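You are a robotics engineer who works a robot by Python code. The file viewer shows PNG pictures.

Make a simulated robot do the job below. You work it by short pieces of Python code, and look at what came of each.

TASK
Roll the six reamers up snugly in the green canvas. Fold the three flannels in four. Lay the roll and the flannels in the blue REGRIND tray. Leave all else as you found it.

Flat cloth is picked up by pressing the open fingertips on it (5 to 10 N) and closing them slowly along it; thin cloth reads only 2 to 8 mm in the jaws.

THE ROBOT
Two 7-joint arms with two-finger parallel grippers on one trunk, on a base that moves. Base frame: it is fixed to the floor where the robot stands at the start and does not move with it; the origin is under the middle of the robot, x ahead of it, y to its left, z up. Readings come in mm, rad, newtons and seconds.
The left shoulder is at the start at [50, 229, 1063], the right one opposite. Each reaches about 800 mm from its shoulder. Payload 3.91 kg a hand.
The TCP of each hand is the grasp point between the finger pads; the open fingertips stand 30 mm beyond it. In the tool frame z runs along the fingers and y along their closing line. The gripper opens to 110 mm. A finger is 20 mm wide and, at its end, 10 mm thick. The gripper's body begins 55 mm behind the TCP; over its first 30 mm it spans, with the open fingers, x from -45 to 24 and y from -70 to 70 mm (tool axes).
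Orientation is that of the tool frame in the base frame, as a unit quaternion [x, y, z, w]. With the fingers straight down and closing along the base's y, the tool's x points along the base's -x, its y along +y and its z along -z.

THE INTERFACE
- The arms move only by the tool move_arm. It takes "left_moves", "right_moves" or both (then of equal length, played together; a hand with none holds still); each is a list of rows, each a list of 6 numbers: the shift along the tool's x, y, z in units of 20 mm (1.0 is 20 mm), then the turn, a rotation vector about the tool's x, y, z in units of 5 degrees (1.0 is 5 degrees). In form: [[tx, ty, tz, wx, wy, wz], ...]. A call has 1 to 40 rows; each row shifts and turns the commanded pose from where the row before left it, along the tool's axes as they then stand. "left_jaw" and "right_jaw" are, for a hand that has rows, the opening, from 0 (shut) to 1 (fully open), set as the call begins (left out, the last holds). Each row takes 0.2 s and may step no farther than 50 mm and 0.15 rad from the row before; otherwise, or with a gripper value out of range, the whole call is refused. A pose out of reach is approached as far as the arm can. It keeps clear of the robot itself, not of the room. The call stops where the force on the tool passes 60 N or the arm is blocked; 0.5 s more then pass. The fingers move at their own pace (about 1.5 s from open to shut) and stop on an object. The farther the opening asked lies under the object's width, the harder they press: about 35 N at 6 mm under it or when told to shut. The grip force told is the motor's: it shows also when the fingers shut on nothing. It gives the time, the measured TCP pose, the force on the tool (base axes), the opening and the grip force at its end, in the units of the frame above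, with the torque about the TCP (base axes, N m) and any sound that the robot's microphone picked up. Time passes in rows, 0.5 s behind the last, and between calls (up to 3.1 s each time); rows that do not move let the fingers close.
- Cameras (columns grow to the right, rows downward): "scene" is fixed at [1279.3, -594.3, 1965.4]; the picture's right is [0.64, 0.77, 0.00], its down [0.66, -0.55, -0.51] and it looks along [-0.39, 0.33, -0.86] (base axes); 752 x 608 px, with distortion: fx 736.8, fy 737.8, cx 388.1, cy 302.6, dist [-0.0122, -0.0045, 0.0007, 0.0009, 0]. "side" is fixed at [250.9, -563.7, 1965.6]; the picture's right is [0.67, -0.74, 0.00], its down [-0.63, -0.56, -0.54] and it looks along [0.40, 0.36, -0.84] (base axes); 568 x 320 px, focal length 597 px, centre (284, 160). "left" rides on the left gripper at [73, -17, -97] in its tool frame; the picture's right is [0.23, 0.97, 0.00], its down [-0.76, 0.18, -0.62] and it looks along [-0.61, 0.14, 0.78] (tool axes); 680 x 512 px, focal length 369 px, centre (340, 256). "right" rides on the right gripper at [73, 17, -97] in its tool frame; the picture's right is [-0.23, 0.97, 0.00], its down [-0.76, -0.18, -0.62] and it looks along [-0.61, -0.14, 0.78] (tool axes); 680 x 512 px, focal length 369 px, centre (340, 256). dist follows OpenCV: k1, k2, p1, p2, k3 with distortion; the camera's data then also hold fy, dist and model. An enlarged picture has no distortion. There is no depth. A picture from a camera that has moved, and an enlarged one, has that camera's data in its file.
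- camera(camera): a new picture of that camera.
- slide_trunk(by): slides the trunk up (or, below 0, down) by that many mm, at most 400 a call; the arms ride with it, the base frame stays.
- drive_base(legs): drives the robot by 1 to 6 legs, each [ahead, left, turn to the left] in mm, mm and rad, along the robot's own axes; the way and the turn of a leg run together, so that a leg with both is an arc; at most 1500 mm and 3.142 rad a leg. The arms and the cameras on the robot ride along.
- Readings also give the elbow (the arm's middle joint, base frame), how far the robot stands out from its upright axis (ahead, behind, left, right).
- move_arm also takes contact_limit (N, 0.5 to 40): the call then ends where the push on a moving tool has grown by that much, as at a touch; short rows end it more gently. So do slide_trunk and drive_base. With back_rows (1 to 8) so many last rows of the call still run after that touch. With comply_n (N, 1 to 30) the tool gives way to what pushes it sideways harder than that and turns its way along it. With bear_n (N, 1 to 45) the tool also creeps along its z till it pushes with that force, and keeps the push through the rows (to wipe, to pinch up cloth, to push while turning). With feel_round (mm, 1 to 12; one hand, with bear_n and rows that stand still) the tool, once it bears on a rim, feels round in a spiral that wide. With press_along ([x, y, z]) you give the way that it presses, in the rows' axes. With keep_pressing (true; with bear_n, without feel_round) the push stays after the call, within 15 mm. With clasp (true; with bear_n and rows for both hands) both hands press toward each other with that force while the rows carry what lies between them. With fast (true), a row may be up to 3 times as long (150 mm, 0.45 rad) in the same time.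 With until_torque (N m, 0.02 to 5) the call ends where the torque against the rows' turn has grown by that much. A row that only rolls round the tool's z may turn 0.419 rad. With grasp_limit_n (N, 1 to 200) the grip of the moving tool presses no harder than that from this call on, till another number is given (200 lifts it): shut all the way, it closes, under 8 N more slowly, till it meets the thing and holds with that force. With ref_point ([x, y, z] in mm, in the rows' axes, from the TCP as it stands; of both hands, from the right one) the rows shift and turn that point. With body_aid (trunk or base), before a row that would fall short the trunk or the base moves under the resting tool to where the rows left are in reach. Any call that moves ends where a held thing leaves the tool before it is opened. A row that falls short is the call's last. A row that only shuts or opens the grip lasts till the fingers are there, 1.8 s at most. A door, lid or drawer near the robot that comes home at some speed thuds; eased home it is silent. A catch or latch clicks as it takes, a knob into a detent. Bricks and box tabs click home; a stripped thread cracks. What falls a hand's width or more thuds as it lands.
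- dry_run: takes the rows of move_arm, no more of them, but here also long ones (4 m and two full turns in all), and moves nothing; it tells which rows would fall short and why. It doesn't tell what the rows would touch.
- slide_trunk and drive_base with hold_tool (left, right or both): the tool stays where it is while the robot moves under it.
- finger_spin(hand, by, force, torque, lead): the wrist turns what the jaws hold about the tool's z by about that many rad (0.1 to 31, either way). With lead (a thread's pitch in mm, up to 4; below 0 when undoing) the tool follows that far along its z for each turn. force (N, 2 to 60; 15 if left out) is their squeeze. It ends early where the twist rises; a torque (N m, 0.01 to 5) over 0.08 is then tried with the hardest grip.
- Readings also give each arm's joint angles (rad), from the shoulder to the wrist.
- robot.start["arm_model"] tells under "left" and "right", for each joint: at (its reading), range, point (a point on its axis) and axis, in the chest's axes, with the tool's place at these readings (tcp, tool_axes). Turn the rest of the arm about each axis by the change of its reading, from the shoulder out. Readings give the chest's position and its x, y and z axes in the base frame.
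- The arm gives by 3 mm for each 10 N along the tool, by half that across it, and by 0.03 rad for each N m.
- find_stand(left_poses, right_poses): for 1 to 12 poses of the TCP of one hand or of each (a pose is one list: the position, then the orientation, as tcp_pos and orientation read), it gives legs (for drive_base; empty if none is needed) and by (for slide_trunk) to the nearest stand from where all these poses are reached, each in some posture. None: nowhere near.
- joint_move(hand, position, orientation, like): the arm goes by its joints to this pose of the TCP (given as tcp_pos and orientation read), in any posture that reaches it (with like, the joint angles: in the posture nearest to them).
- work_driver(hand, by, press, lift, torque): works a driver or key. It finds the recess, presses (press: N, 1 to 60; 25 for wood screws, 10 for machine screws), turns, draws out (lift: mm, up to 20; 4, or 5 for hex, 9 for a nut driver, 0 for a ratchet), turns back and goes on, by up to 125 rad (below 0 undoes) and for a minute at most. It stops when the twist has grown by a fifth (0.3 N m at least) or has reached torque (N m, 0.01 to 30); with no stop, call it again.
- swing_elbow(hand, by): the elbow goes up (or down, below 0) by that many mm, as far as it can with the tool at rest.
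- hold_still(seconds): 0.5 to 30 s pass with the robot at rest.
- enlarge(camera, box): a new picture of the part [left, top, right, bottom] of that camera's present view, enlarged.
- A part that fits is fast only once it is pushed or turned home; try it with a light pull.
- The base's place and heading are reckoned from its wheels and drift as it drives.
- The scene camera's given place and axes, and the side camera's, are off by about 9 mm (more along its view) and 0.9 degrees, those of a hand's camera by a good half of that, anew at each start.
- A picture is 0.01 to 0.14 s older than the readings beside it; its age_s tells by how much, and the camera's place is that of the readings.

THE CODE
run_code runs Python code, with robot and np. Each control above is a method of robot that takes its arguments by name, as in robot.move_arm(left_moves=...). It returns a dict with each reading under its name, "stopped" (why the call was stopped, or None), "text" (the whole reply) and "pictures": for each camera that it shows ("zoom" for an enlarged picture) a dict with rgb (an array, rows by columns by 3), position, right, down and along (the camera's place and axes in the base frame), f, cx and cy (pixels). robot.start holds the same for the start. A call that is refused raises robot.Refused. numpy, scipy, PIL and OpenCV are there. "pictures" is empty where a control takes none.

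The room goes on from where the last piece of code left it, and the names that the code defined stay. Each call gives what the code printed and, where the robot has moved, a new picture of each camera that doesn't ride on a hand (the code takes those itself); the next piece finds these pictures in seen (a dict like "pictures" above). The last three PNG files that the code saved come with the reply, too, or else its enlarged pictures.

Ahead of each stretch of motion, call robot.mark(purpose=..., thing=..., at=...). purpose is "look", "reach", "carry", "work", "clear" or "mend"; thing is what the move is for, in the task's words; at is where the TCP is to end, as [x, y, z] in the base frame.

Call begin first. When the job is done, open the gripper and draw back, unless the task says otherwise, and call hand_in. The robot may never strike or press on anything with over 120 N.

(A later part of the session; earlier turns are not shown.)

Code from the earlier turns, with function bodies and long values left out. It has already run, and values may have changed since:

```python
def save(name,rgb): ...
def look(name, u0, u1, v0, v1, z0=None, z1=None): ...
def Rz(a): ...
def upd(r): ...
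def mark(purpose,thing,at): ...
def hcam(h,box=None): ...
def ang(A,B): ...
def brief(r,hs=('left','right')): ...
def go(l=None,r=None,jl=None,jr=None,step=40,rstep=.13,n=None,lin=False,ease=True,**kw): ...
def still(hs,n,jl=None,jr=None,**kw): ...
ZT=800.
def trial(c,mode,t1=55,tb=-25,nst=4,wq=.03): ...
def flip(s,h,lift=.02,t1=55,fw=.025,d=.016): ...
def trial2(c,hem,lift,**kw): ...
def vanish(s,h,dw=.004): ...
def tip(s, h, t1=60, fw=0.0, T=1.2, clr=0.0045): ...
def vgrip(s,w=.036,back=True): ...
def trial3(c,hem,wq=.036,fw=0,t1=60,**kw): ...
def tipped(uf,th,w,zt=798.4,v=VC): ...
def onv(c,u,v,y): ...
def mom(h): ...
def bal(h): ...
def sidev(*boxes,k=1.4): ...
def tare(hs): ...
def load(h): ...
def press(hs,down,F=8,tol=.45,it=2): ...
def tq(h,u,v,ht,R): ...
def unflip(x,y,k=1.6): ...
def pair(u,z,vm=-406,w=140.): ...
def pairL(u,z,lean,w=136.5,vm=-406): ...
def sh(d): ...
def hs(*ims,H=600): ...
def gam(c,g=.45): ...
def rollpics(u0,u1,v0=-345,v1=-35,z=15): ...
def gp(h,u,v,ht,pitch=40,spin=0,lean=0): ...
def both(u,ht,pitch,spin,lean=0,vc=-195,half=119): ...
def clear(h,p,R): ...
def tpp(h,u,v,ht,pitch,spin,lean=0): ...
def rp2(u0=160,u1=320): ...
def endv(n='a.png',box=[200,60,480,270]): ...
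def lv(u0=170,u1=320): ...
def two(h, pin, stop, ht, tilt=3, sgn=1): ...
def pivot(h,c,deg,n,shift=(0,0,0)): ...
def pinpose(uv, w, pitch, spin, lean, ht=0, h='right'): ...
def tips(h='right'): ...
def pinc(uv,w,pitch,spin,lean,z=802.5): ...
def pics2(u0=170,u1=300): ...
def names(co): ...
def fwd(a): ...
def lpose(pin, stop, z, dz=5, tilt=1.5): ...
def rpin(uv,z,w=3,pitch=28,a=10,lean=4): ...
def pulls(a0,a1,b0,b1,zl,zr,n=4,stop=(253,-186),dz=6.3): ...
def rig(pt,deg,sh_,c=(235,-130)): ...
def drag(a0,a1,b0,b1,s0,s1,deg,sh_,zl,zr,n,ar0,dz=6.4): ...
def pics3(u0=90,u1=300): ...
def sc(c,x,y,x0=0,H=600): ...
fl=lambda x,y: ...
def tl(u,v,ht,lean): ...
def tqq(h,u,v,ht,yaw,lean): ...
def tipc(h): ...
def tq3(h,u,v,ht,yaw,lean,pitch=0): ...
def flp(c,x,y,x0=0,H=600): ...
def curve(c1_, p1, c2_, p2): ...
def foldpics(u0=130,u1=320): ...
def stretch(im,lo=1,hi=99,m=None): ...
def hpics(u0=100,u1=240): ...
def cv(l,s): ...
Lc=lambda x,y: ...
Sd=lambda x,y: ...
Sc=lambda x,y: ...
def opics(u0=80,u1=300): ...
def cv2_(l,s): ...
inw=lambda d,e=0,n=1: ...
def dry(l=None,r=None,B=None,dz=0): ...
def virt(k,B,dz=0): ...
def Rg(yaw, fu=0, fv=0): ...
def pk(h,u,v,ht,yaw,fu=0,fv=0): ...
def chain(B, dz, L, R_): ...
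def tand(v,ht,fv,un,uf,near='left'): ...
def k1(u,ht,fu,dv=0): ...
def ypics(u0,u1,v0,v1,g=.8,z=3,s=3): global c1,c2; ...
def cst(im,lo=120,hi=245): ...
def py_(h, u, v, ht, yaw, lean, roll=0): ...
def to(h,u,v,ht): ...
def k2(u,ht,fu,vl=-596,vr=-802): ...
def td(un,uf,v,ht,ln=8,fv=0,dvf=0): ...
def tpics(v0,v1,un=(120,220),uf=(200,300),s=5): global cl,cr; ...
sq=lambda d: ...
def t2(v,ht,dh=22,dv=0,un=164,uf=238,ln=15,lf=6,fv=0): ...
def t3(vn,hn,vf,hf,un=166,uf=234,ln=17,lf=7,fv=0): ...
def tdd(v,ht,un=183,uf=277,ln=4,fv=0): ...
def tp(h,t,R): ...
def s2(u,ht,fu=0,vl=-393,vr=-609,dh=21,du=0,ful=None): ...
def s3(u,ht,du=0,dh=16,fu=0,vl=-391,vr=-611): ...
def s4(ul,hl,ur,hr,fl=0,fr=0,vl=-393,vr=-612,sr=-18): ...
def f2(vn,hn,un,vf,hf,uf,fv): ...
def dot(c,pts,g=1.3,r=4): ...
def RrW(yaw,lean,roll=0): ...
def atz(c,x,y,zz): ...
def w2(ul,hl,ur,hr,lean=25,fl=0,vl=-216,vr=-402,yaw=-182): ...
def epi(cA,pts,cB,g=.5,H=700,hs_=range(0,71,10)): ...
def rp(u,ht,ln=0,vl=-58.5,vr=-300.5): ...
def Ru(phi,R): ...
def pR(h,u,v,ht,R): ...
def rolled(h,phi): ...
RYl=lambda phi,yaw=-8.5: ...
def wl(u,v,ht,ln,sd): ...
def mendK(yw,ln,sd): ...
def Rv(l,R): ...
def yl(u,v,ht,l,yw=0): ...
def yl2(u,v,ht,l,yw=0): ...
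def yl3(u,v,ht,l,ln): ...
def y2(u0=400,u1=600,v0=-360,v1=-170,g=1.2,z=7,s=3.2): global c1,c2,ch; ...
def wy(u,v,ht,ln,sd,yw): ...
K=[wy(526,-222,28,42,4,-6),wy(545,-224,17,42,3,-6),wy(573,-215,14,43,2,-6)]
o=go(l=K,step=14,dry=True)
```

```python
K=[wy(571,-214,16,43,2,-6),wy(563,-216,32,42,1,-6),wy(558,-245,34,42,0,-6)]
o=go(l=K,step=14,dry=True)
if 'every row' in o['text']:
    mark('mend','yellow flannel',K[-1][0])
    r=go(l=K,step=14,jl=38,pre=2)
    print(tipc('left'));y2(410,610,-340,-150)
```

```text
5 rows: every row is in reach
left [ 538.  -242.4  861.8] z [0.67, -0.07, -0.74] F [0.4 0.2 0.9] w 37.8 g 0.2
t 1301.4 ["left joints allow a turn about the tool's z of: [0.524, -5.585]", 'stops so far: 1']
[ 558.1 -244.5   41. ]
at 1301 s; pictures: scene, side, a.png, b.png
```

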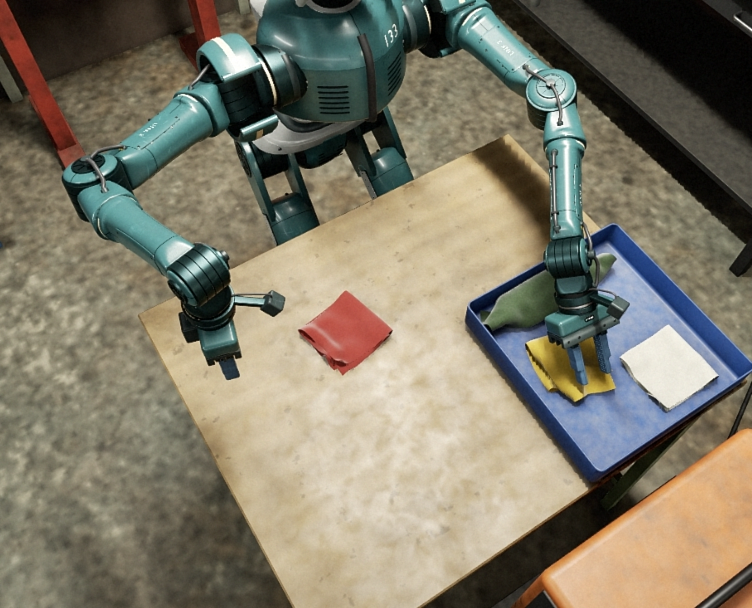

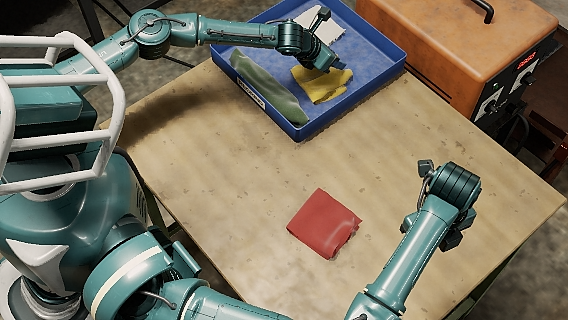

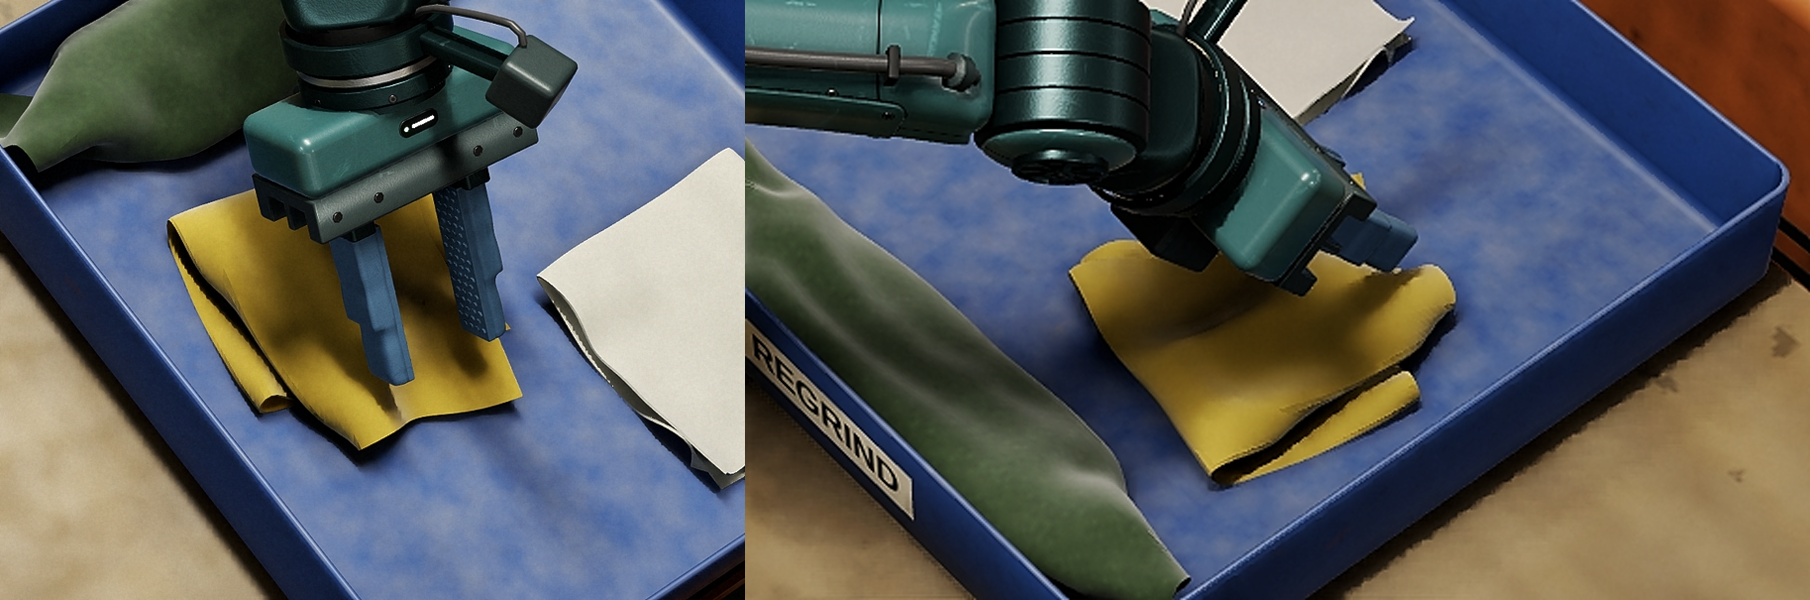

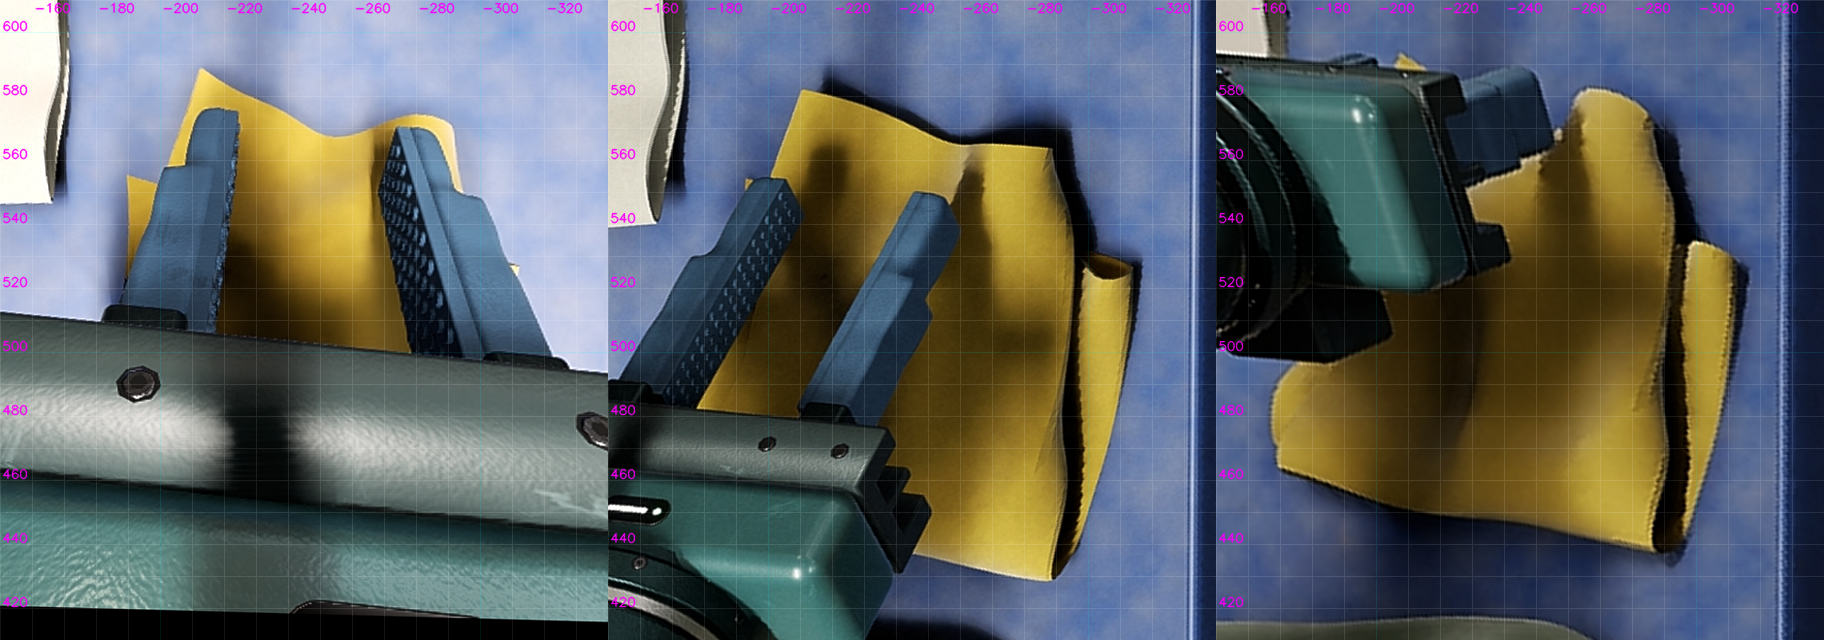

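```python
z1=look('scene',510,595,-315,-200,ZT,ZT+20)
z2=look('side',430,590,-320,-240,ZT,ZT+25)
z3=hcam('left',[220,130,500,340])
save('a.png',hs(gam(z1,.7),H=900));save('b.png',hs(gam(z2,.8),H=700));save('c.png',hs(gam(z3,1.6),H=800))
```

```text
at 1301 s; pictures: a.png, b.png, c.png
```

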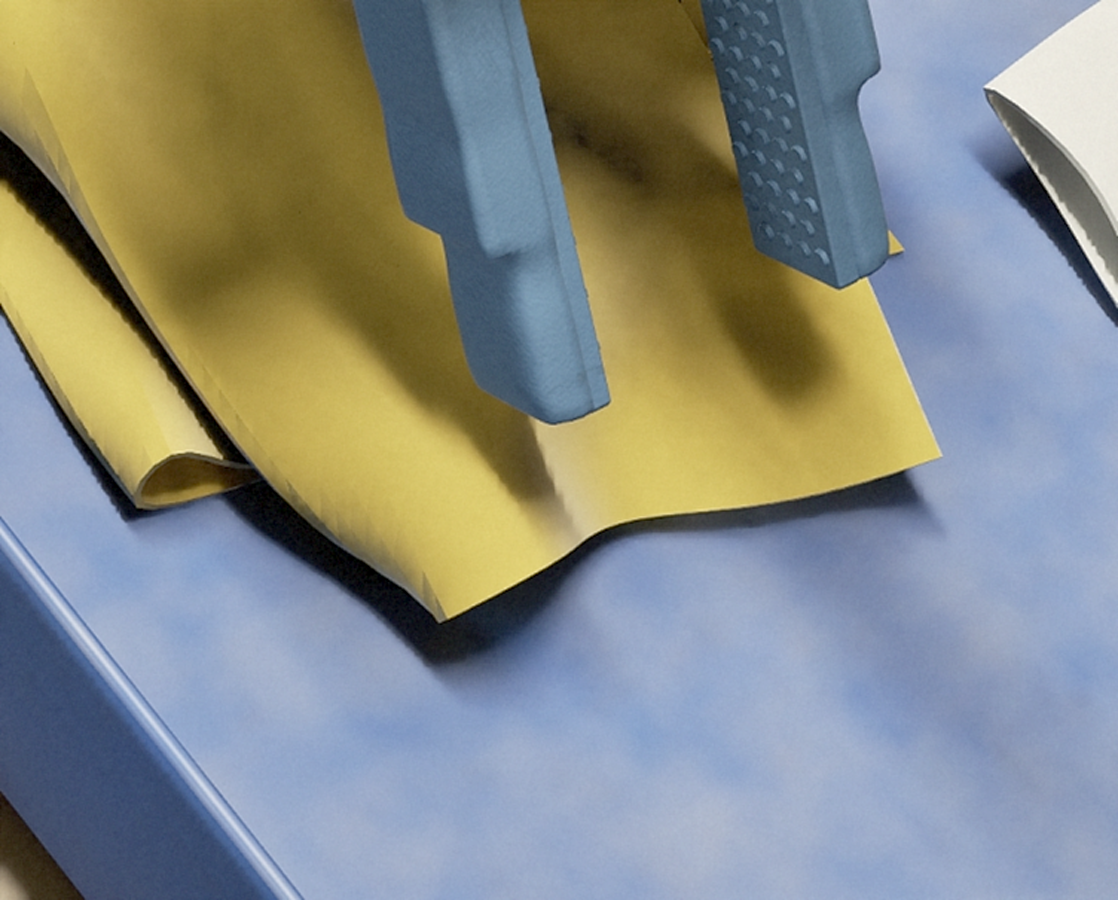

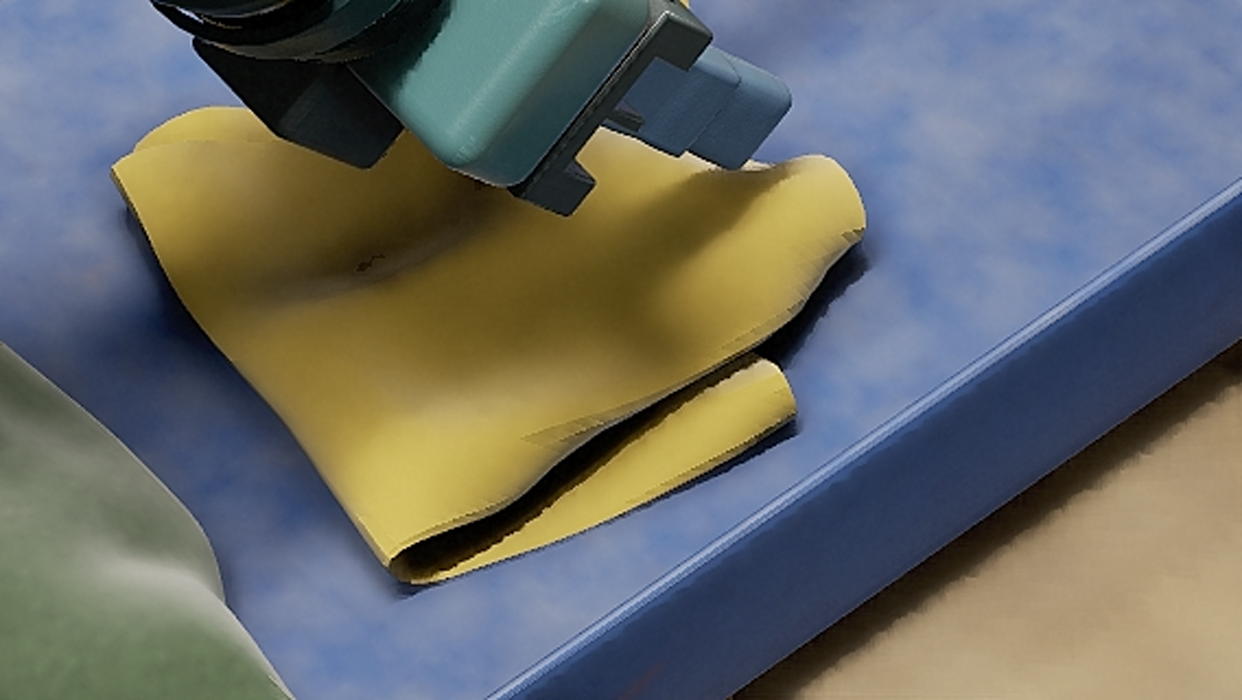

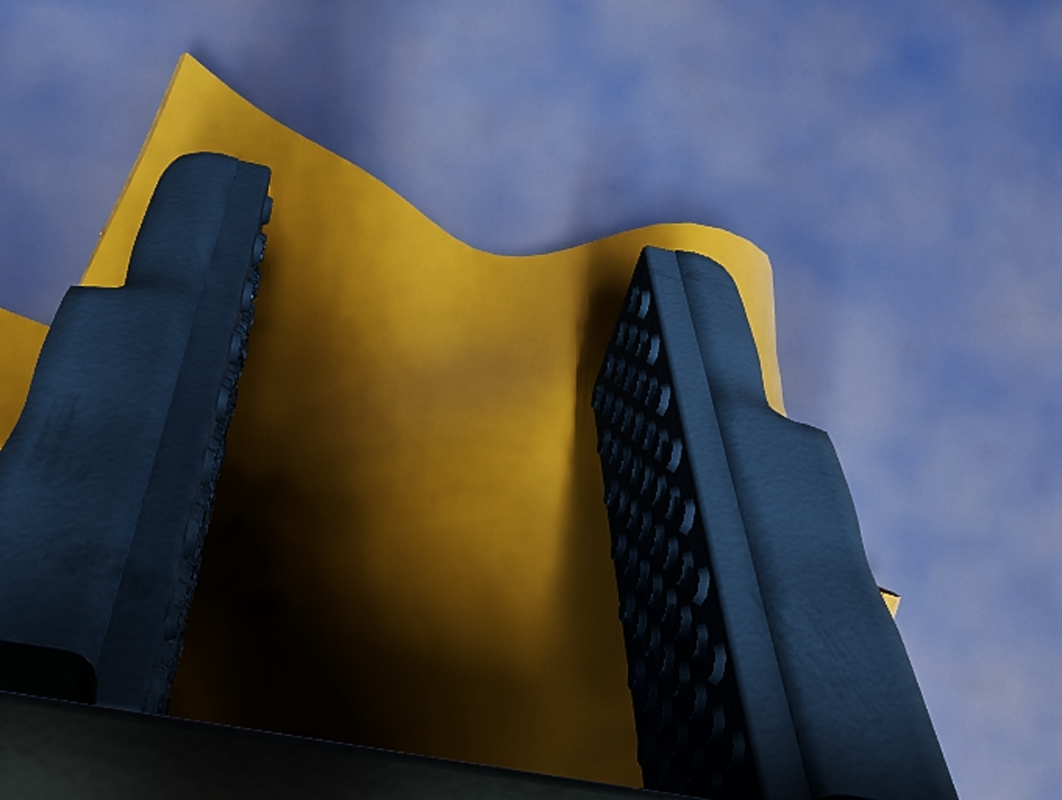

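```python
def fp(u,v,ht,ln=6,sd=6,yw=-11): return pR('left',u,v,ht,Rz(np.radians(yw))@Ru(sd,Rv(ln,Rg(-90,0,0))))
k=fp(451,-233,45);print(k[1].round(2))
K=[wy(520,-240,62,28,2,18),fp(462,-234,62,10,5,-22),fp(451,-233,42)]
o=go(l=K+[fp(451,-233,5),fp(465,-235,5)],step=30,dry=True)
```

```text
[[ 0.2  1.   0.1]
 [ 1.  -0.2 -0.1]
 [-0.1  0.1 -1. ]]
17 rows: every row is in reach
at 1301 s; pictures: scene, side
```

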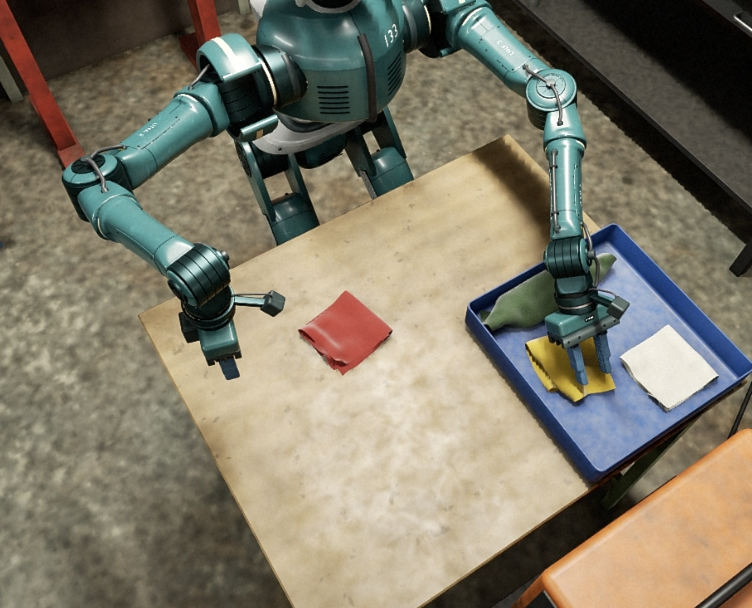

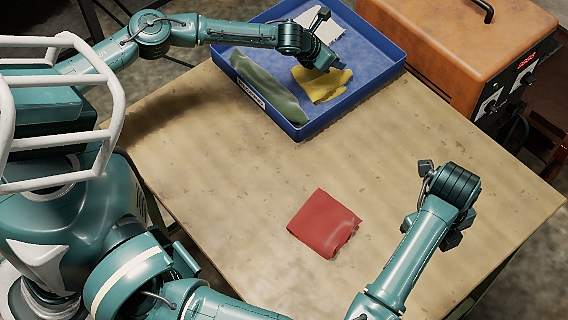

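```python
K=[wy(520,-240,62,28,2,18),fp(462,-234,60,10,5,-22),fp(451,-233,36,5,5)]
mark('mend','yellow flannel',K[-1][0])
r=go(l=K,step=30,jl=28)
print(tipc('left'));y2(410,610,-340,-150,z=10)
```

```text
left [ 449.1 -230.   864.9] z [0.07, -0.09, -0.99] F [0.  0.6 0.8] w 27.9 g 0.1
t 1304.8 ["left joints allow a turn about the tool's z of: [1.571, -4.363]", 'stops so far: 1']
[ 451.1 -232.9   36.5]
at 1305 s; pictures: scene, side, a.png, b.png
```

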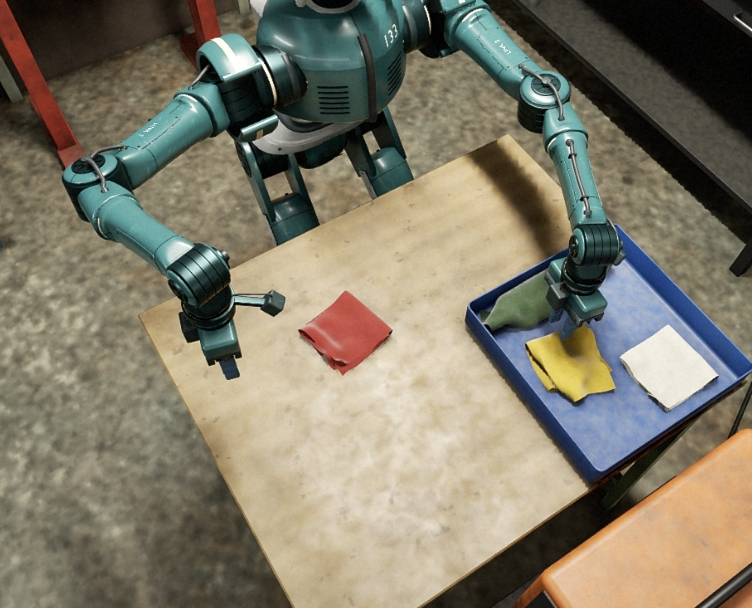

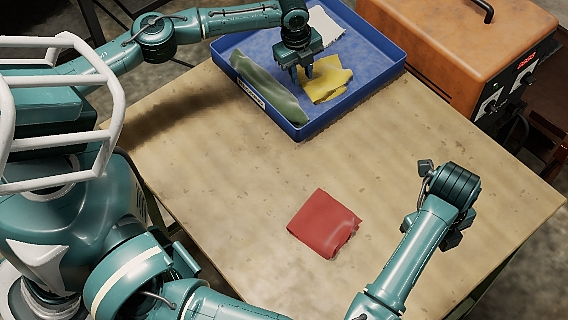

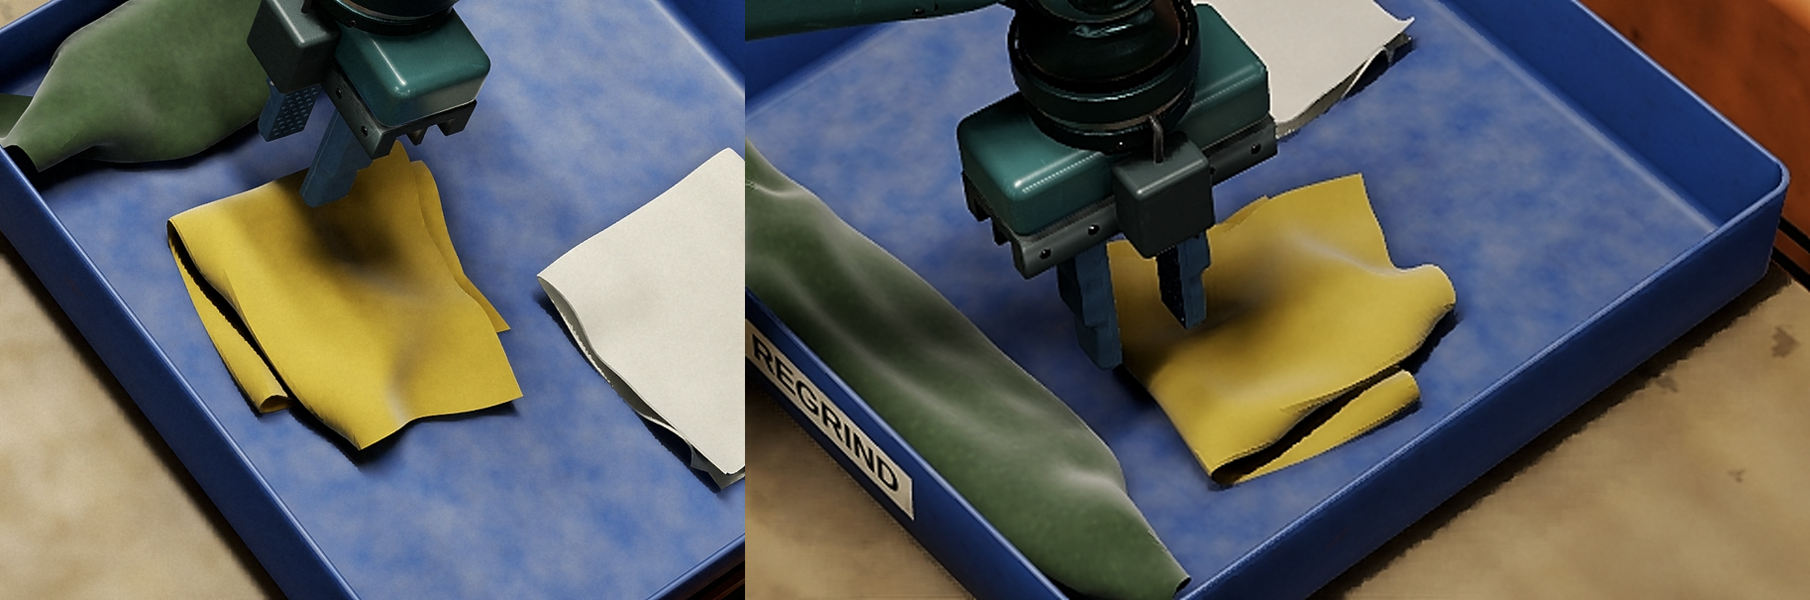

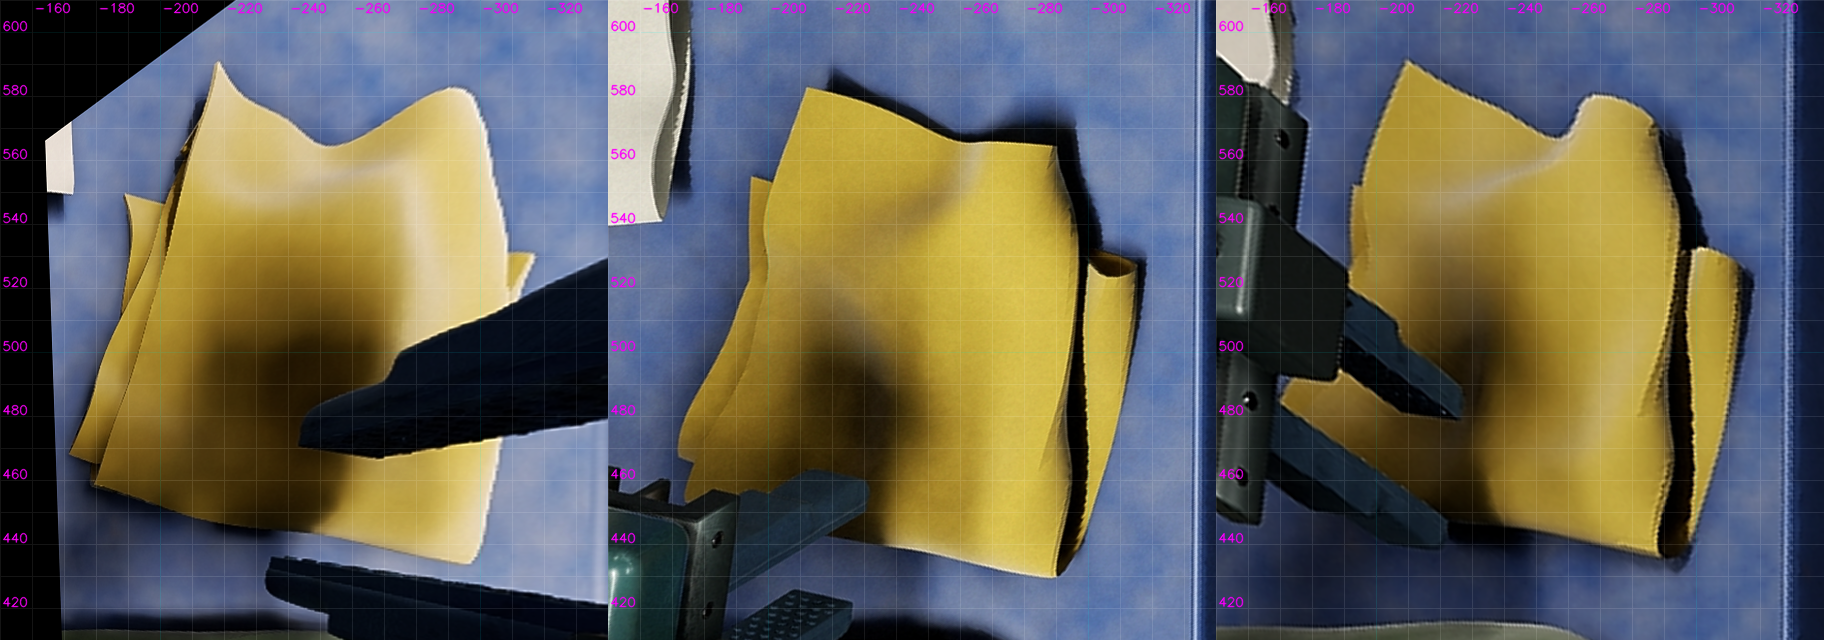

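```python
k=fp(454,-234,9,5,5)
mark('mend','yellow flannel',k[0])
tare(['left'])
r=go(l=[k],step=16)
r=still(['left'],5,bear_n=5.5)
print(tipc('left'),load('left'))
y2(410,610,-340,-150,z=10)
```

```text
left [ 451.8 -231.   839.1] z [0.07, -0.1, -0.99] F [0.2 0.4 0.8] w 27.9 g 0.0
t 1305.6 ["left joints allow a turn about the tool's z of: [1.571, -4.363]", 'stops so far: 1']
left [ 451.8 -231.8  835.2] z [0.07, -0.1, -0.99] F [0.2 0.8 2.6] w 27.9 g 0.0
t 1306.9 ["left joints allow a turn about the tool's z of: [1.571, -4.363]", 'stops so far: 1']
[ 453.8 -234.9    6.8] (np.float64(0.018556341044275906), np.float64(1.8010896459453087))
at 1307 s; pictures: scene, side, a.png, b.png
```

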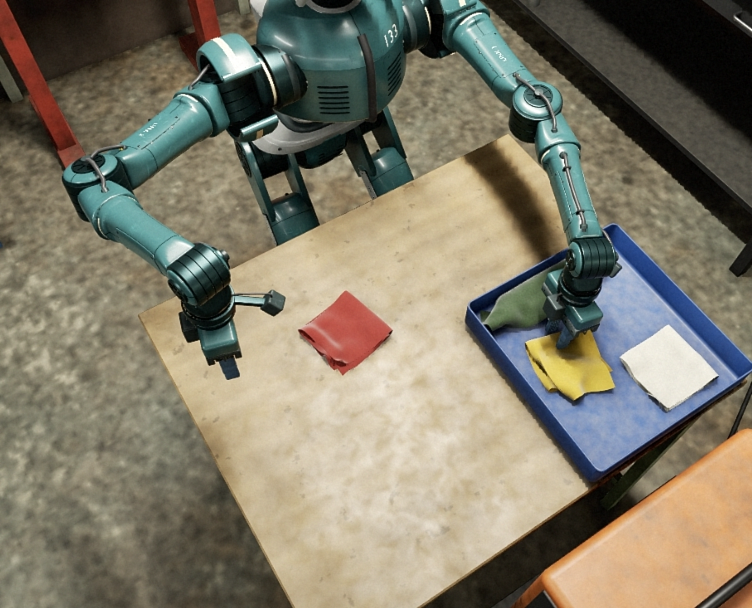

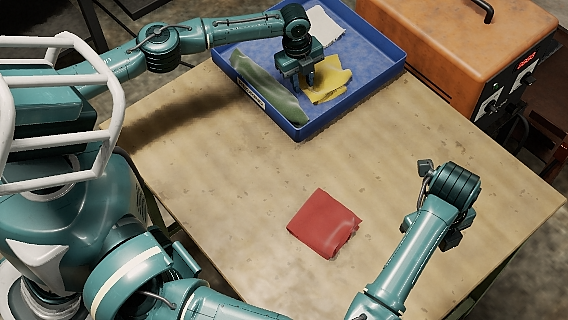

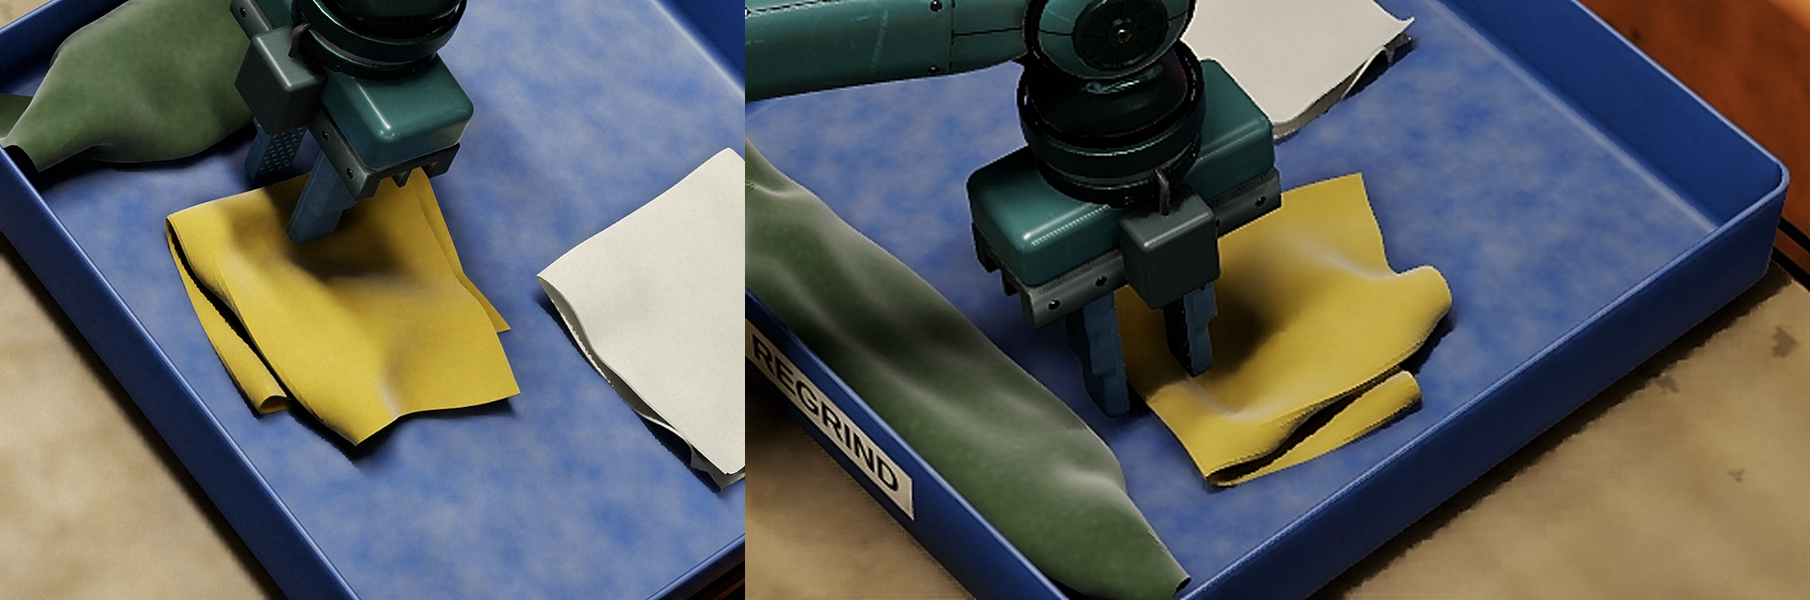

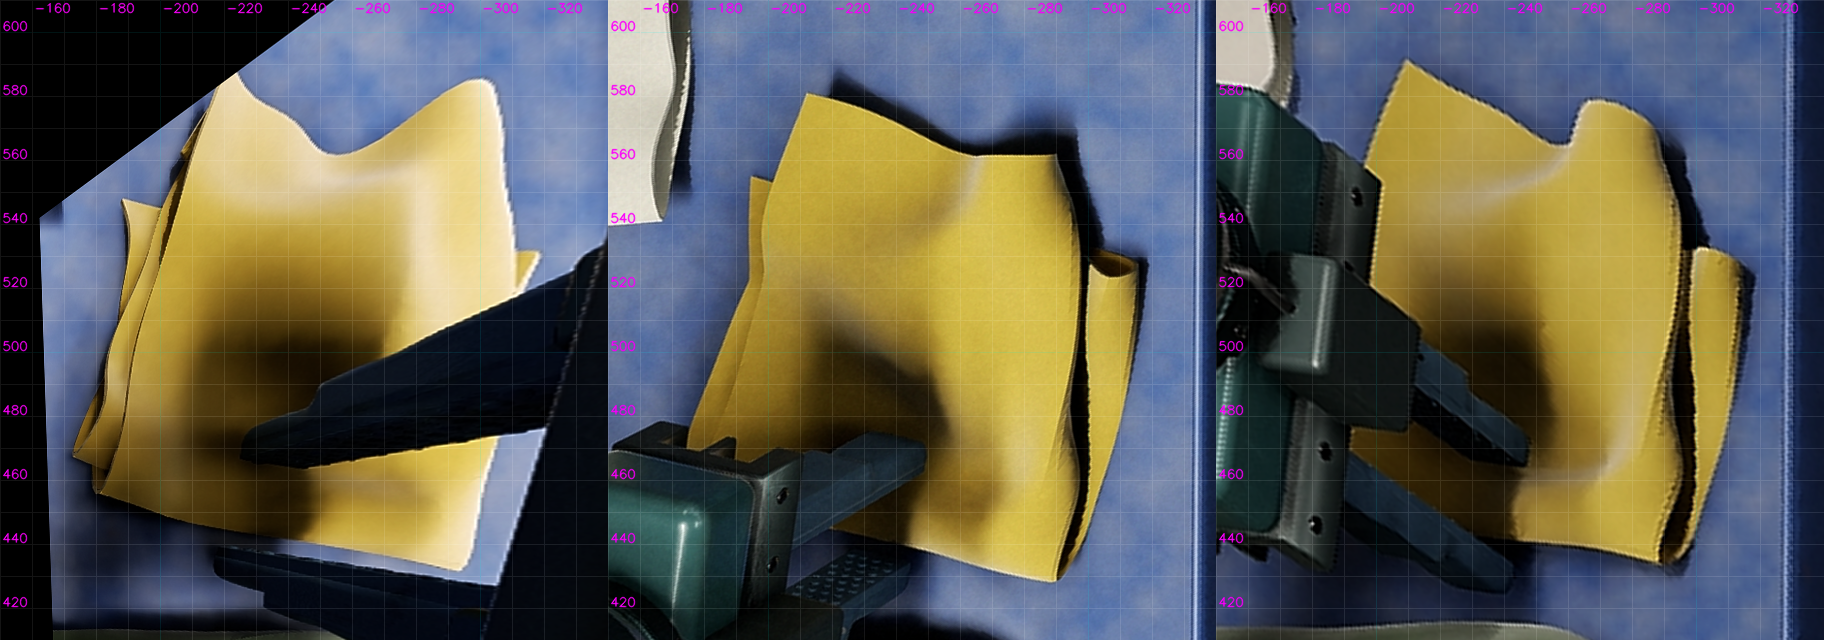

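```python
r=upd(robot.move_arm(left_moves=[[0,-.2,0,0,0,0],[0,-.1,0,0,0,0]]+[[0.]*6]*4,left_jaw=0,bear_n=5.5));brief(r,['left']);print(load('left'),tipc('left'))
y2(410,610,-340,-150,z=10)
```

```text
left [ 445.9 -230.5  836. ] z [0.07, -0.1, -0.99] F [ 0.9 -0.1  5. ] w 2.1 g 35.0
t 1308.3 ["left joints allow a turn about the tool's z of: [1.571, -4.189]", 'stops so far: 1']
(np.float64(0.032827328975434944), np.float64(4.038418772834866)) [ 448.  -233.5    7.6]
at 1308 s; pictures: scene, side, a.png, b.png
```

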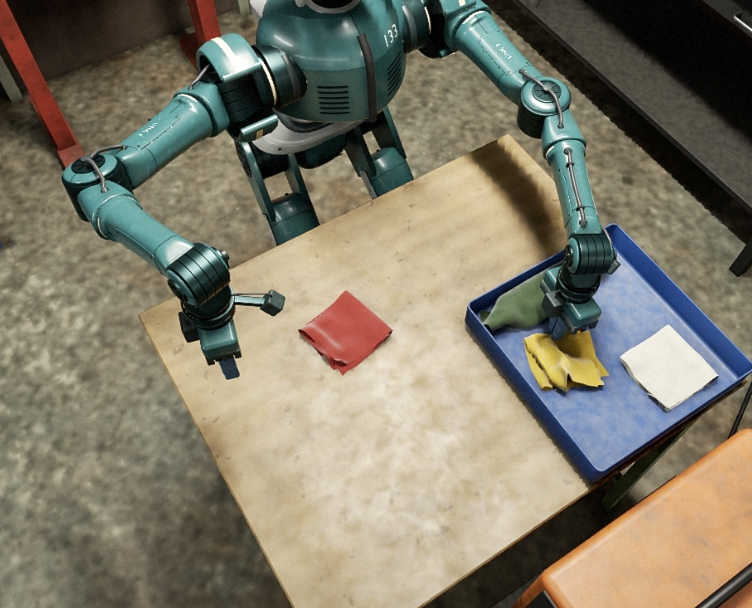

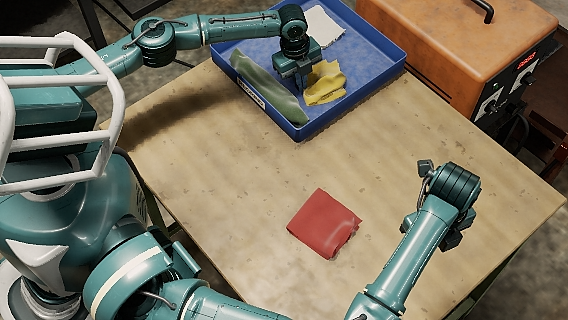

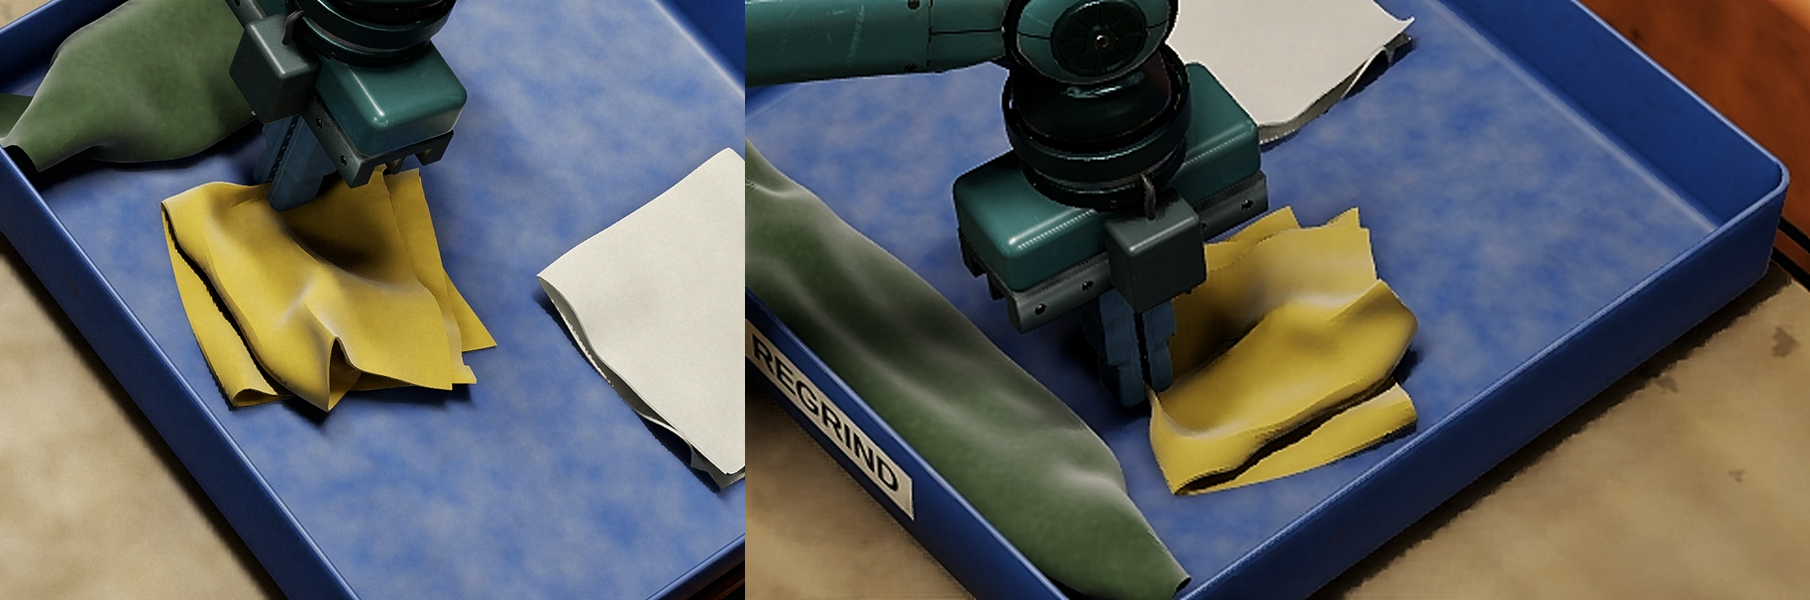

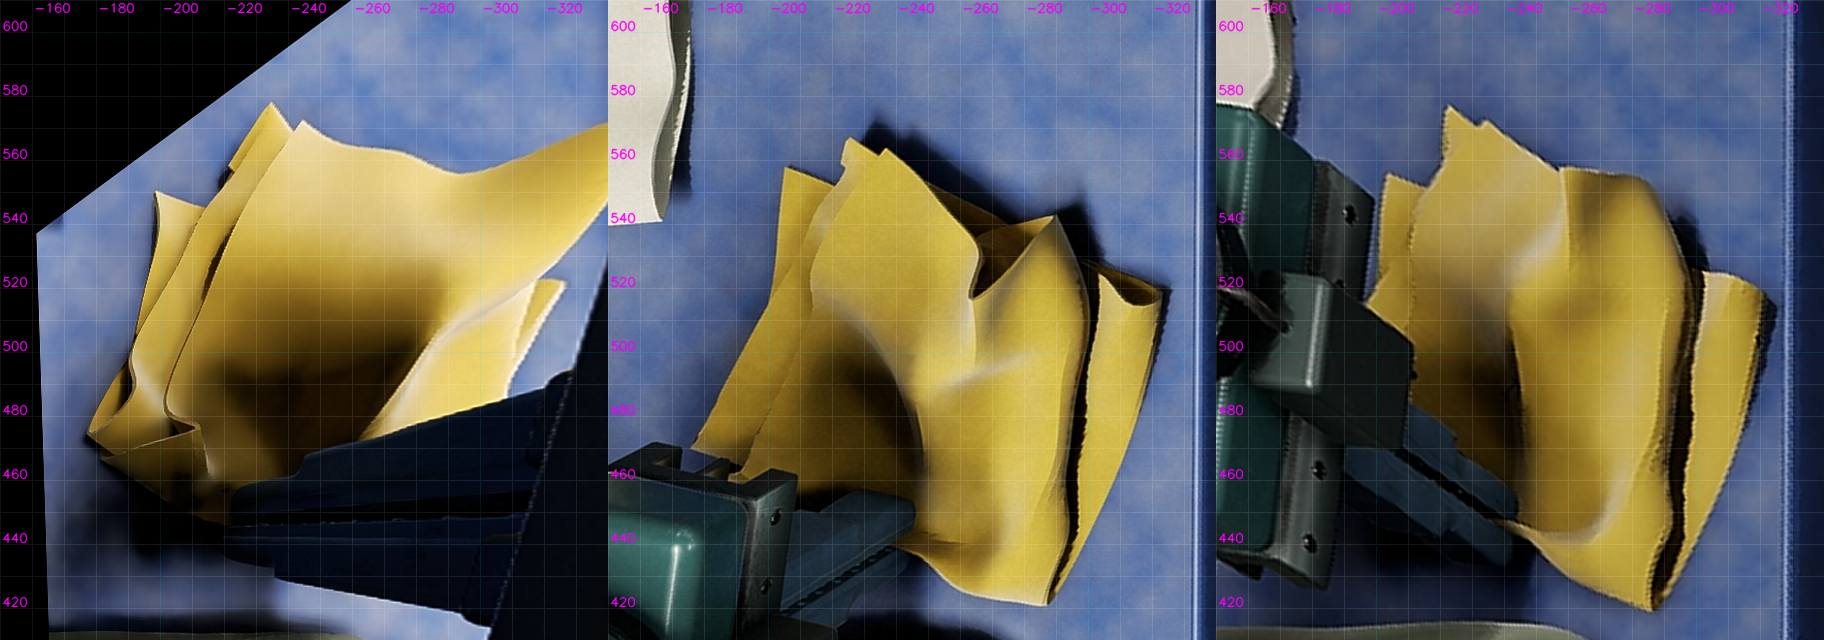

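```python
z1=look('scene',490,580,-325,-200,ZT,ZT+25)
z2=look('side',420,580,-330,-200,ZT,ZT+25)
z3=hcam('left')
save('a.png',hs(gam(z1,.65),H=900));save('b.png',hs(gam(z2,.8),H=700));save('c.png',hs(gam(z3,.9),H=900))
```

```text
at 1308 s; pictures: a.png, b.png, c.png
```

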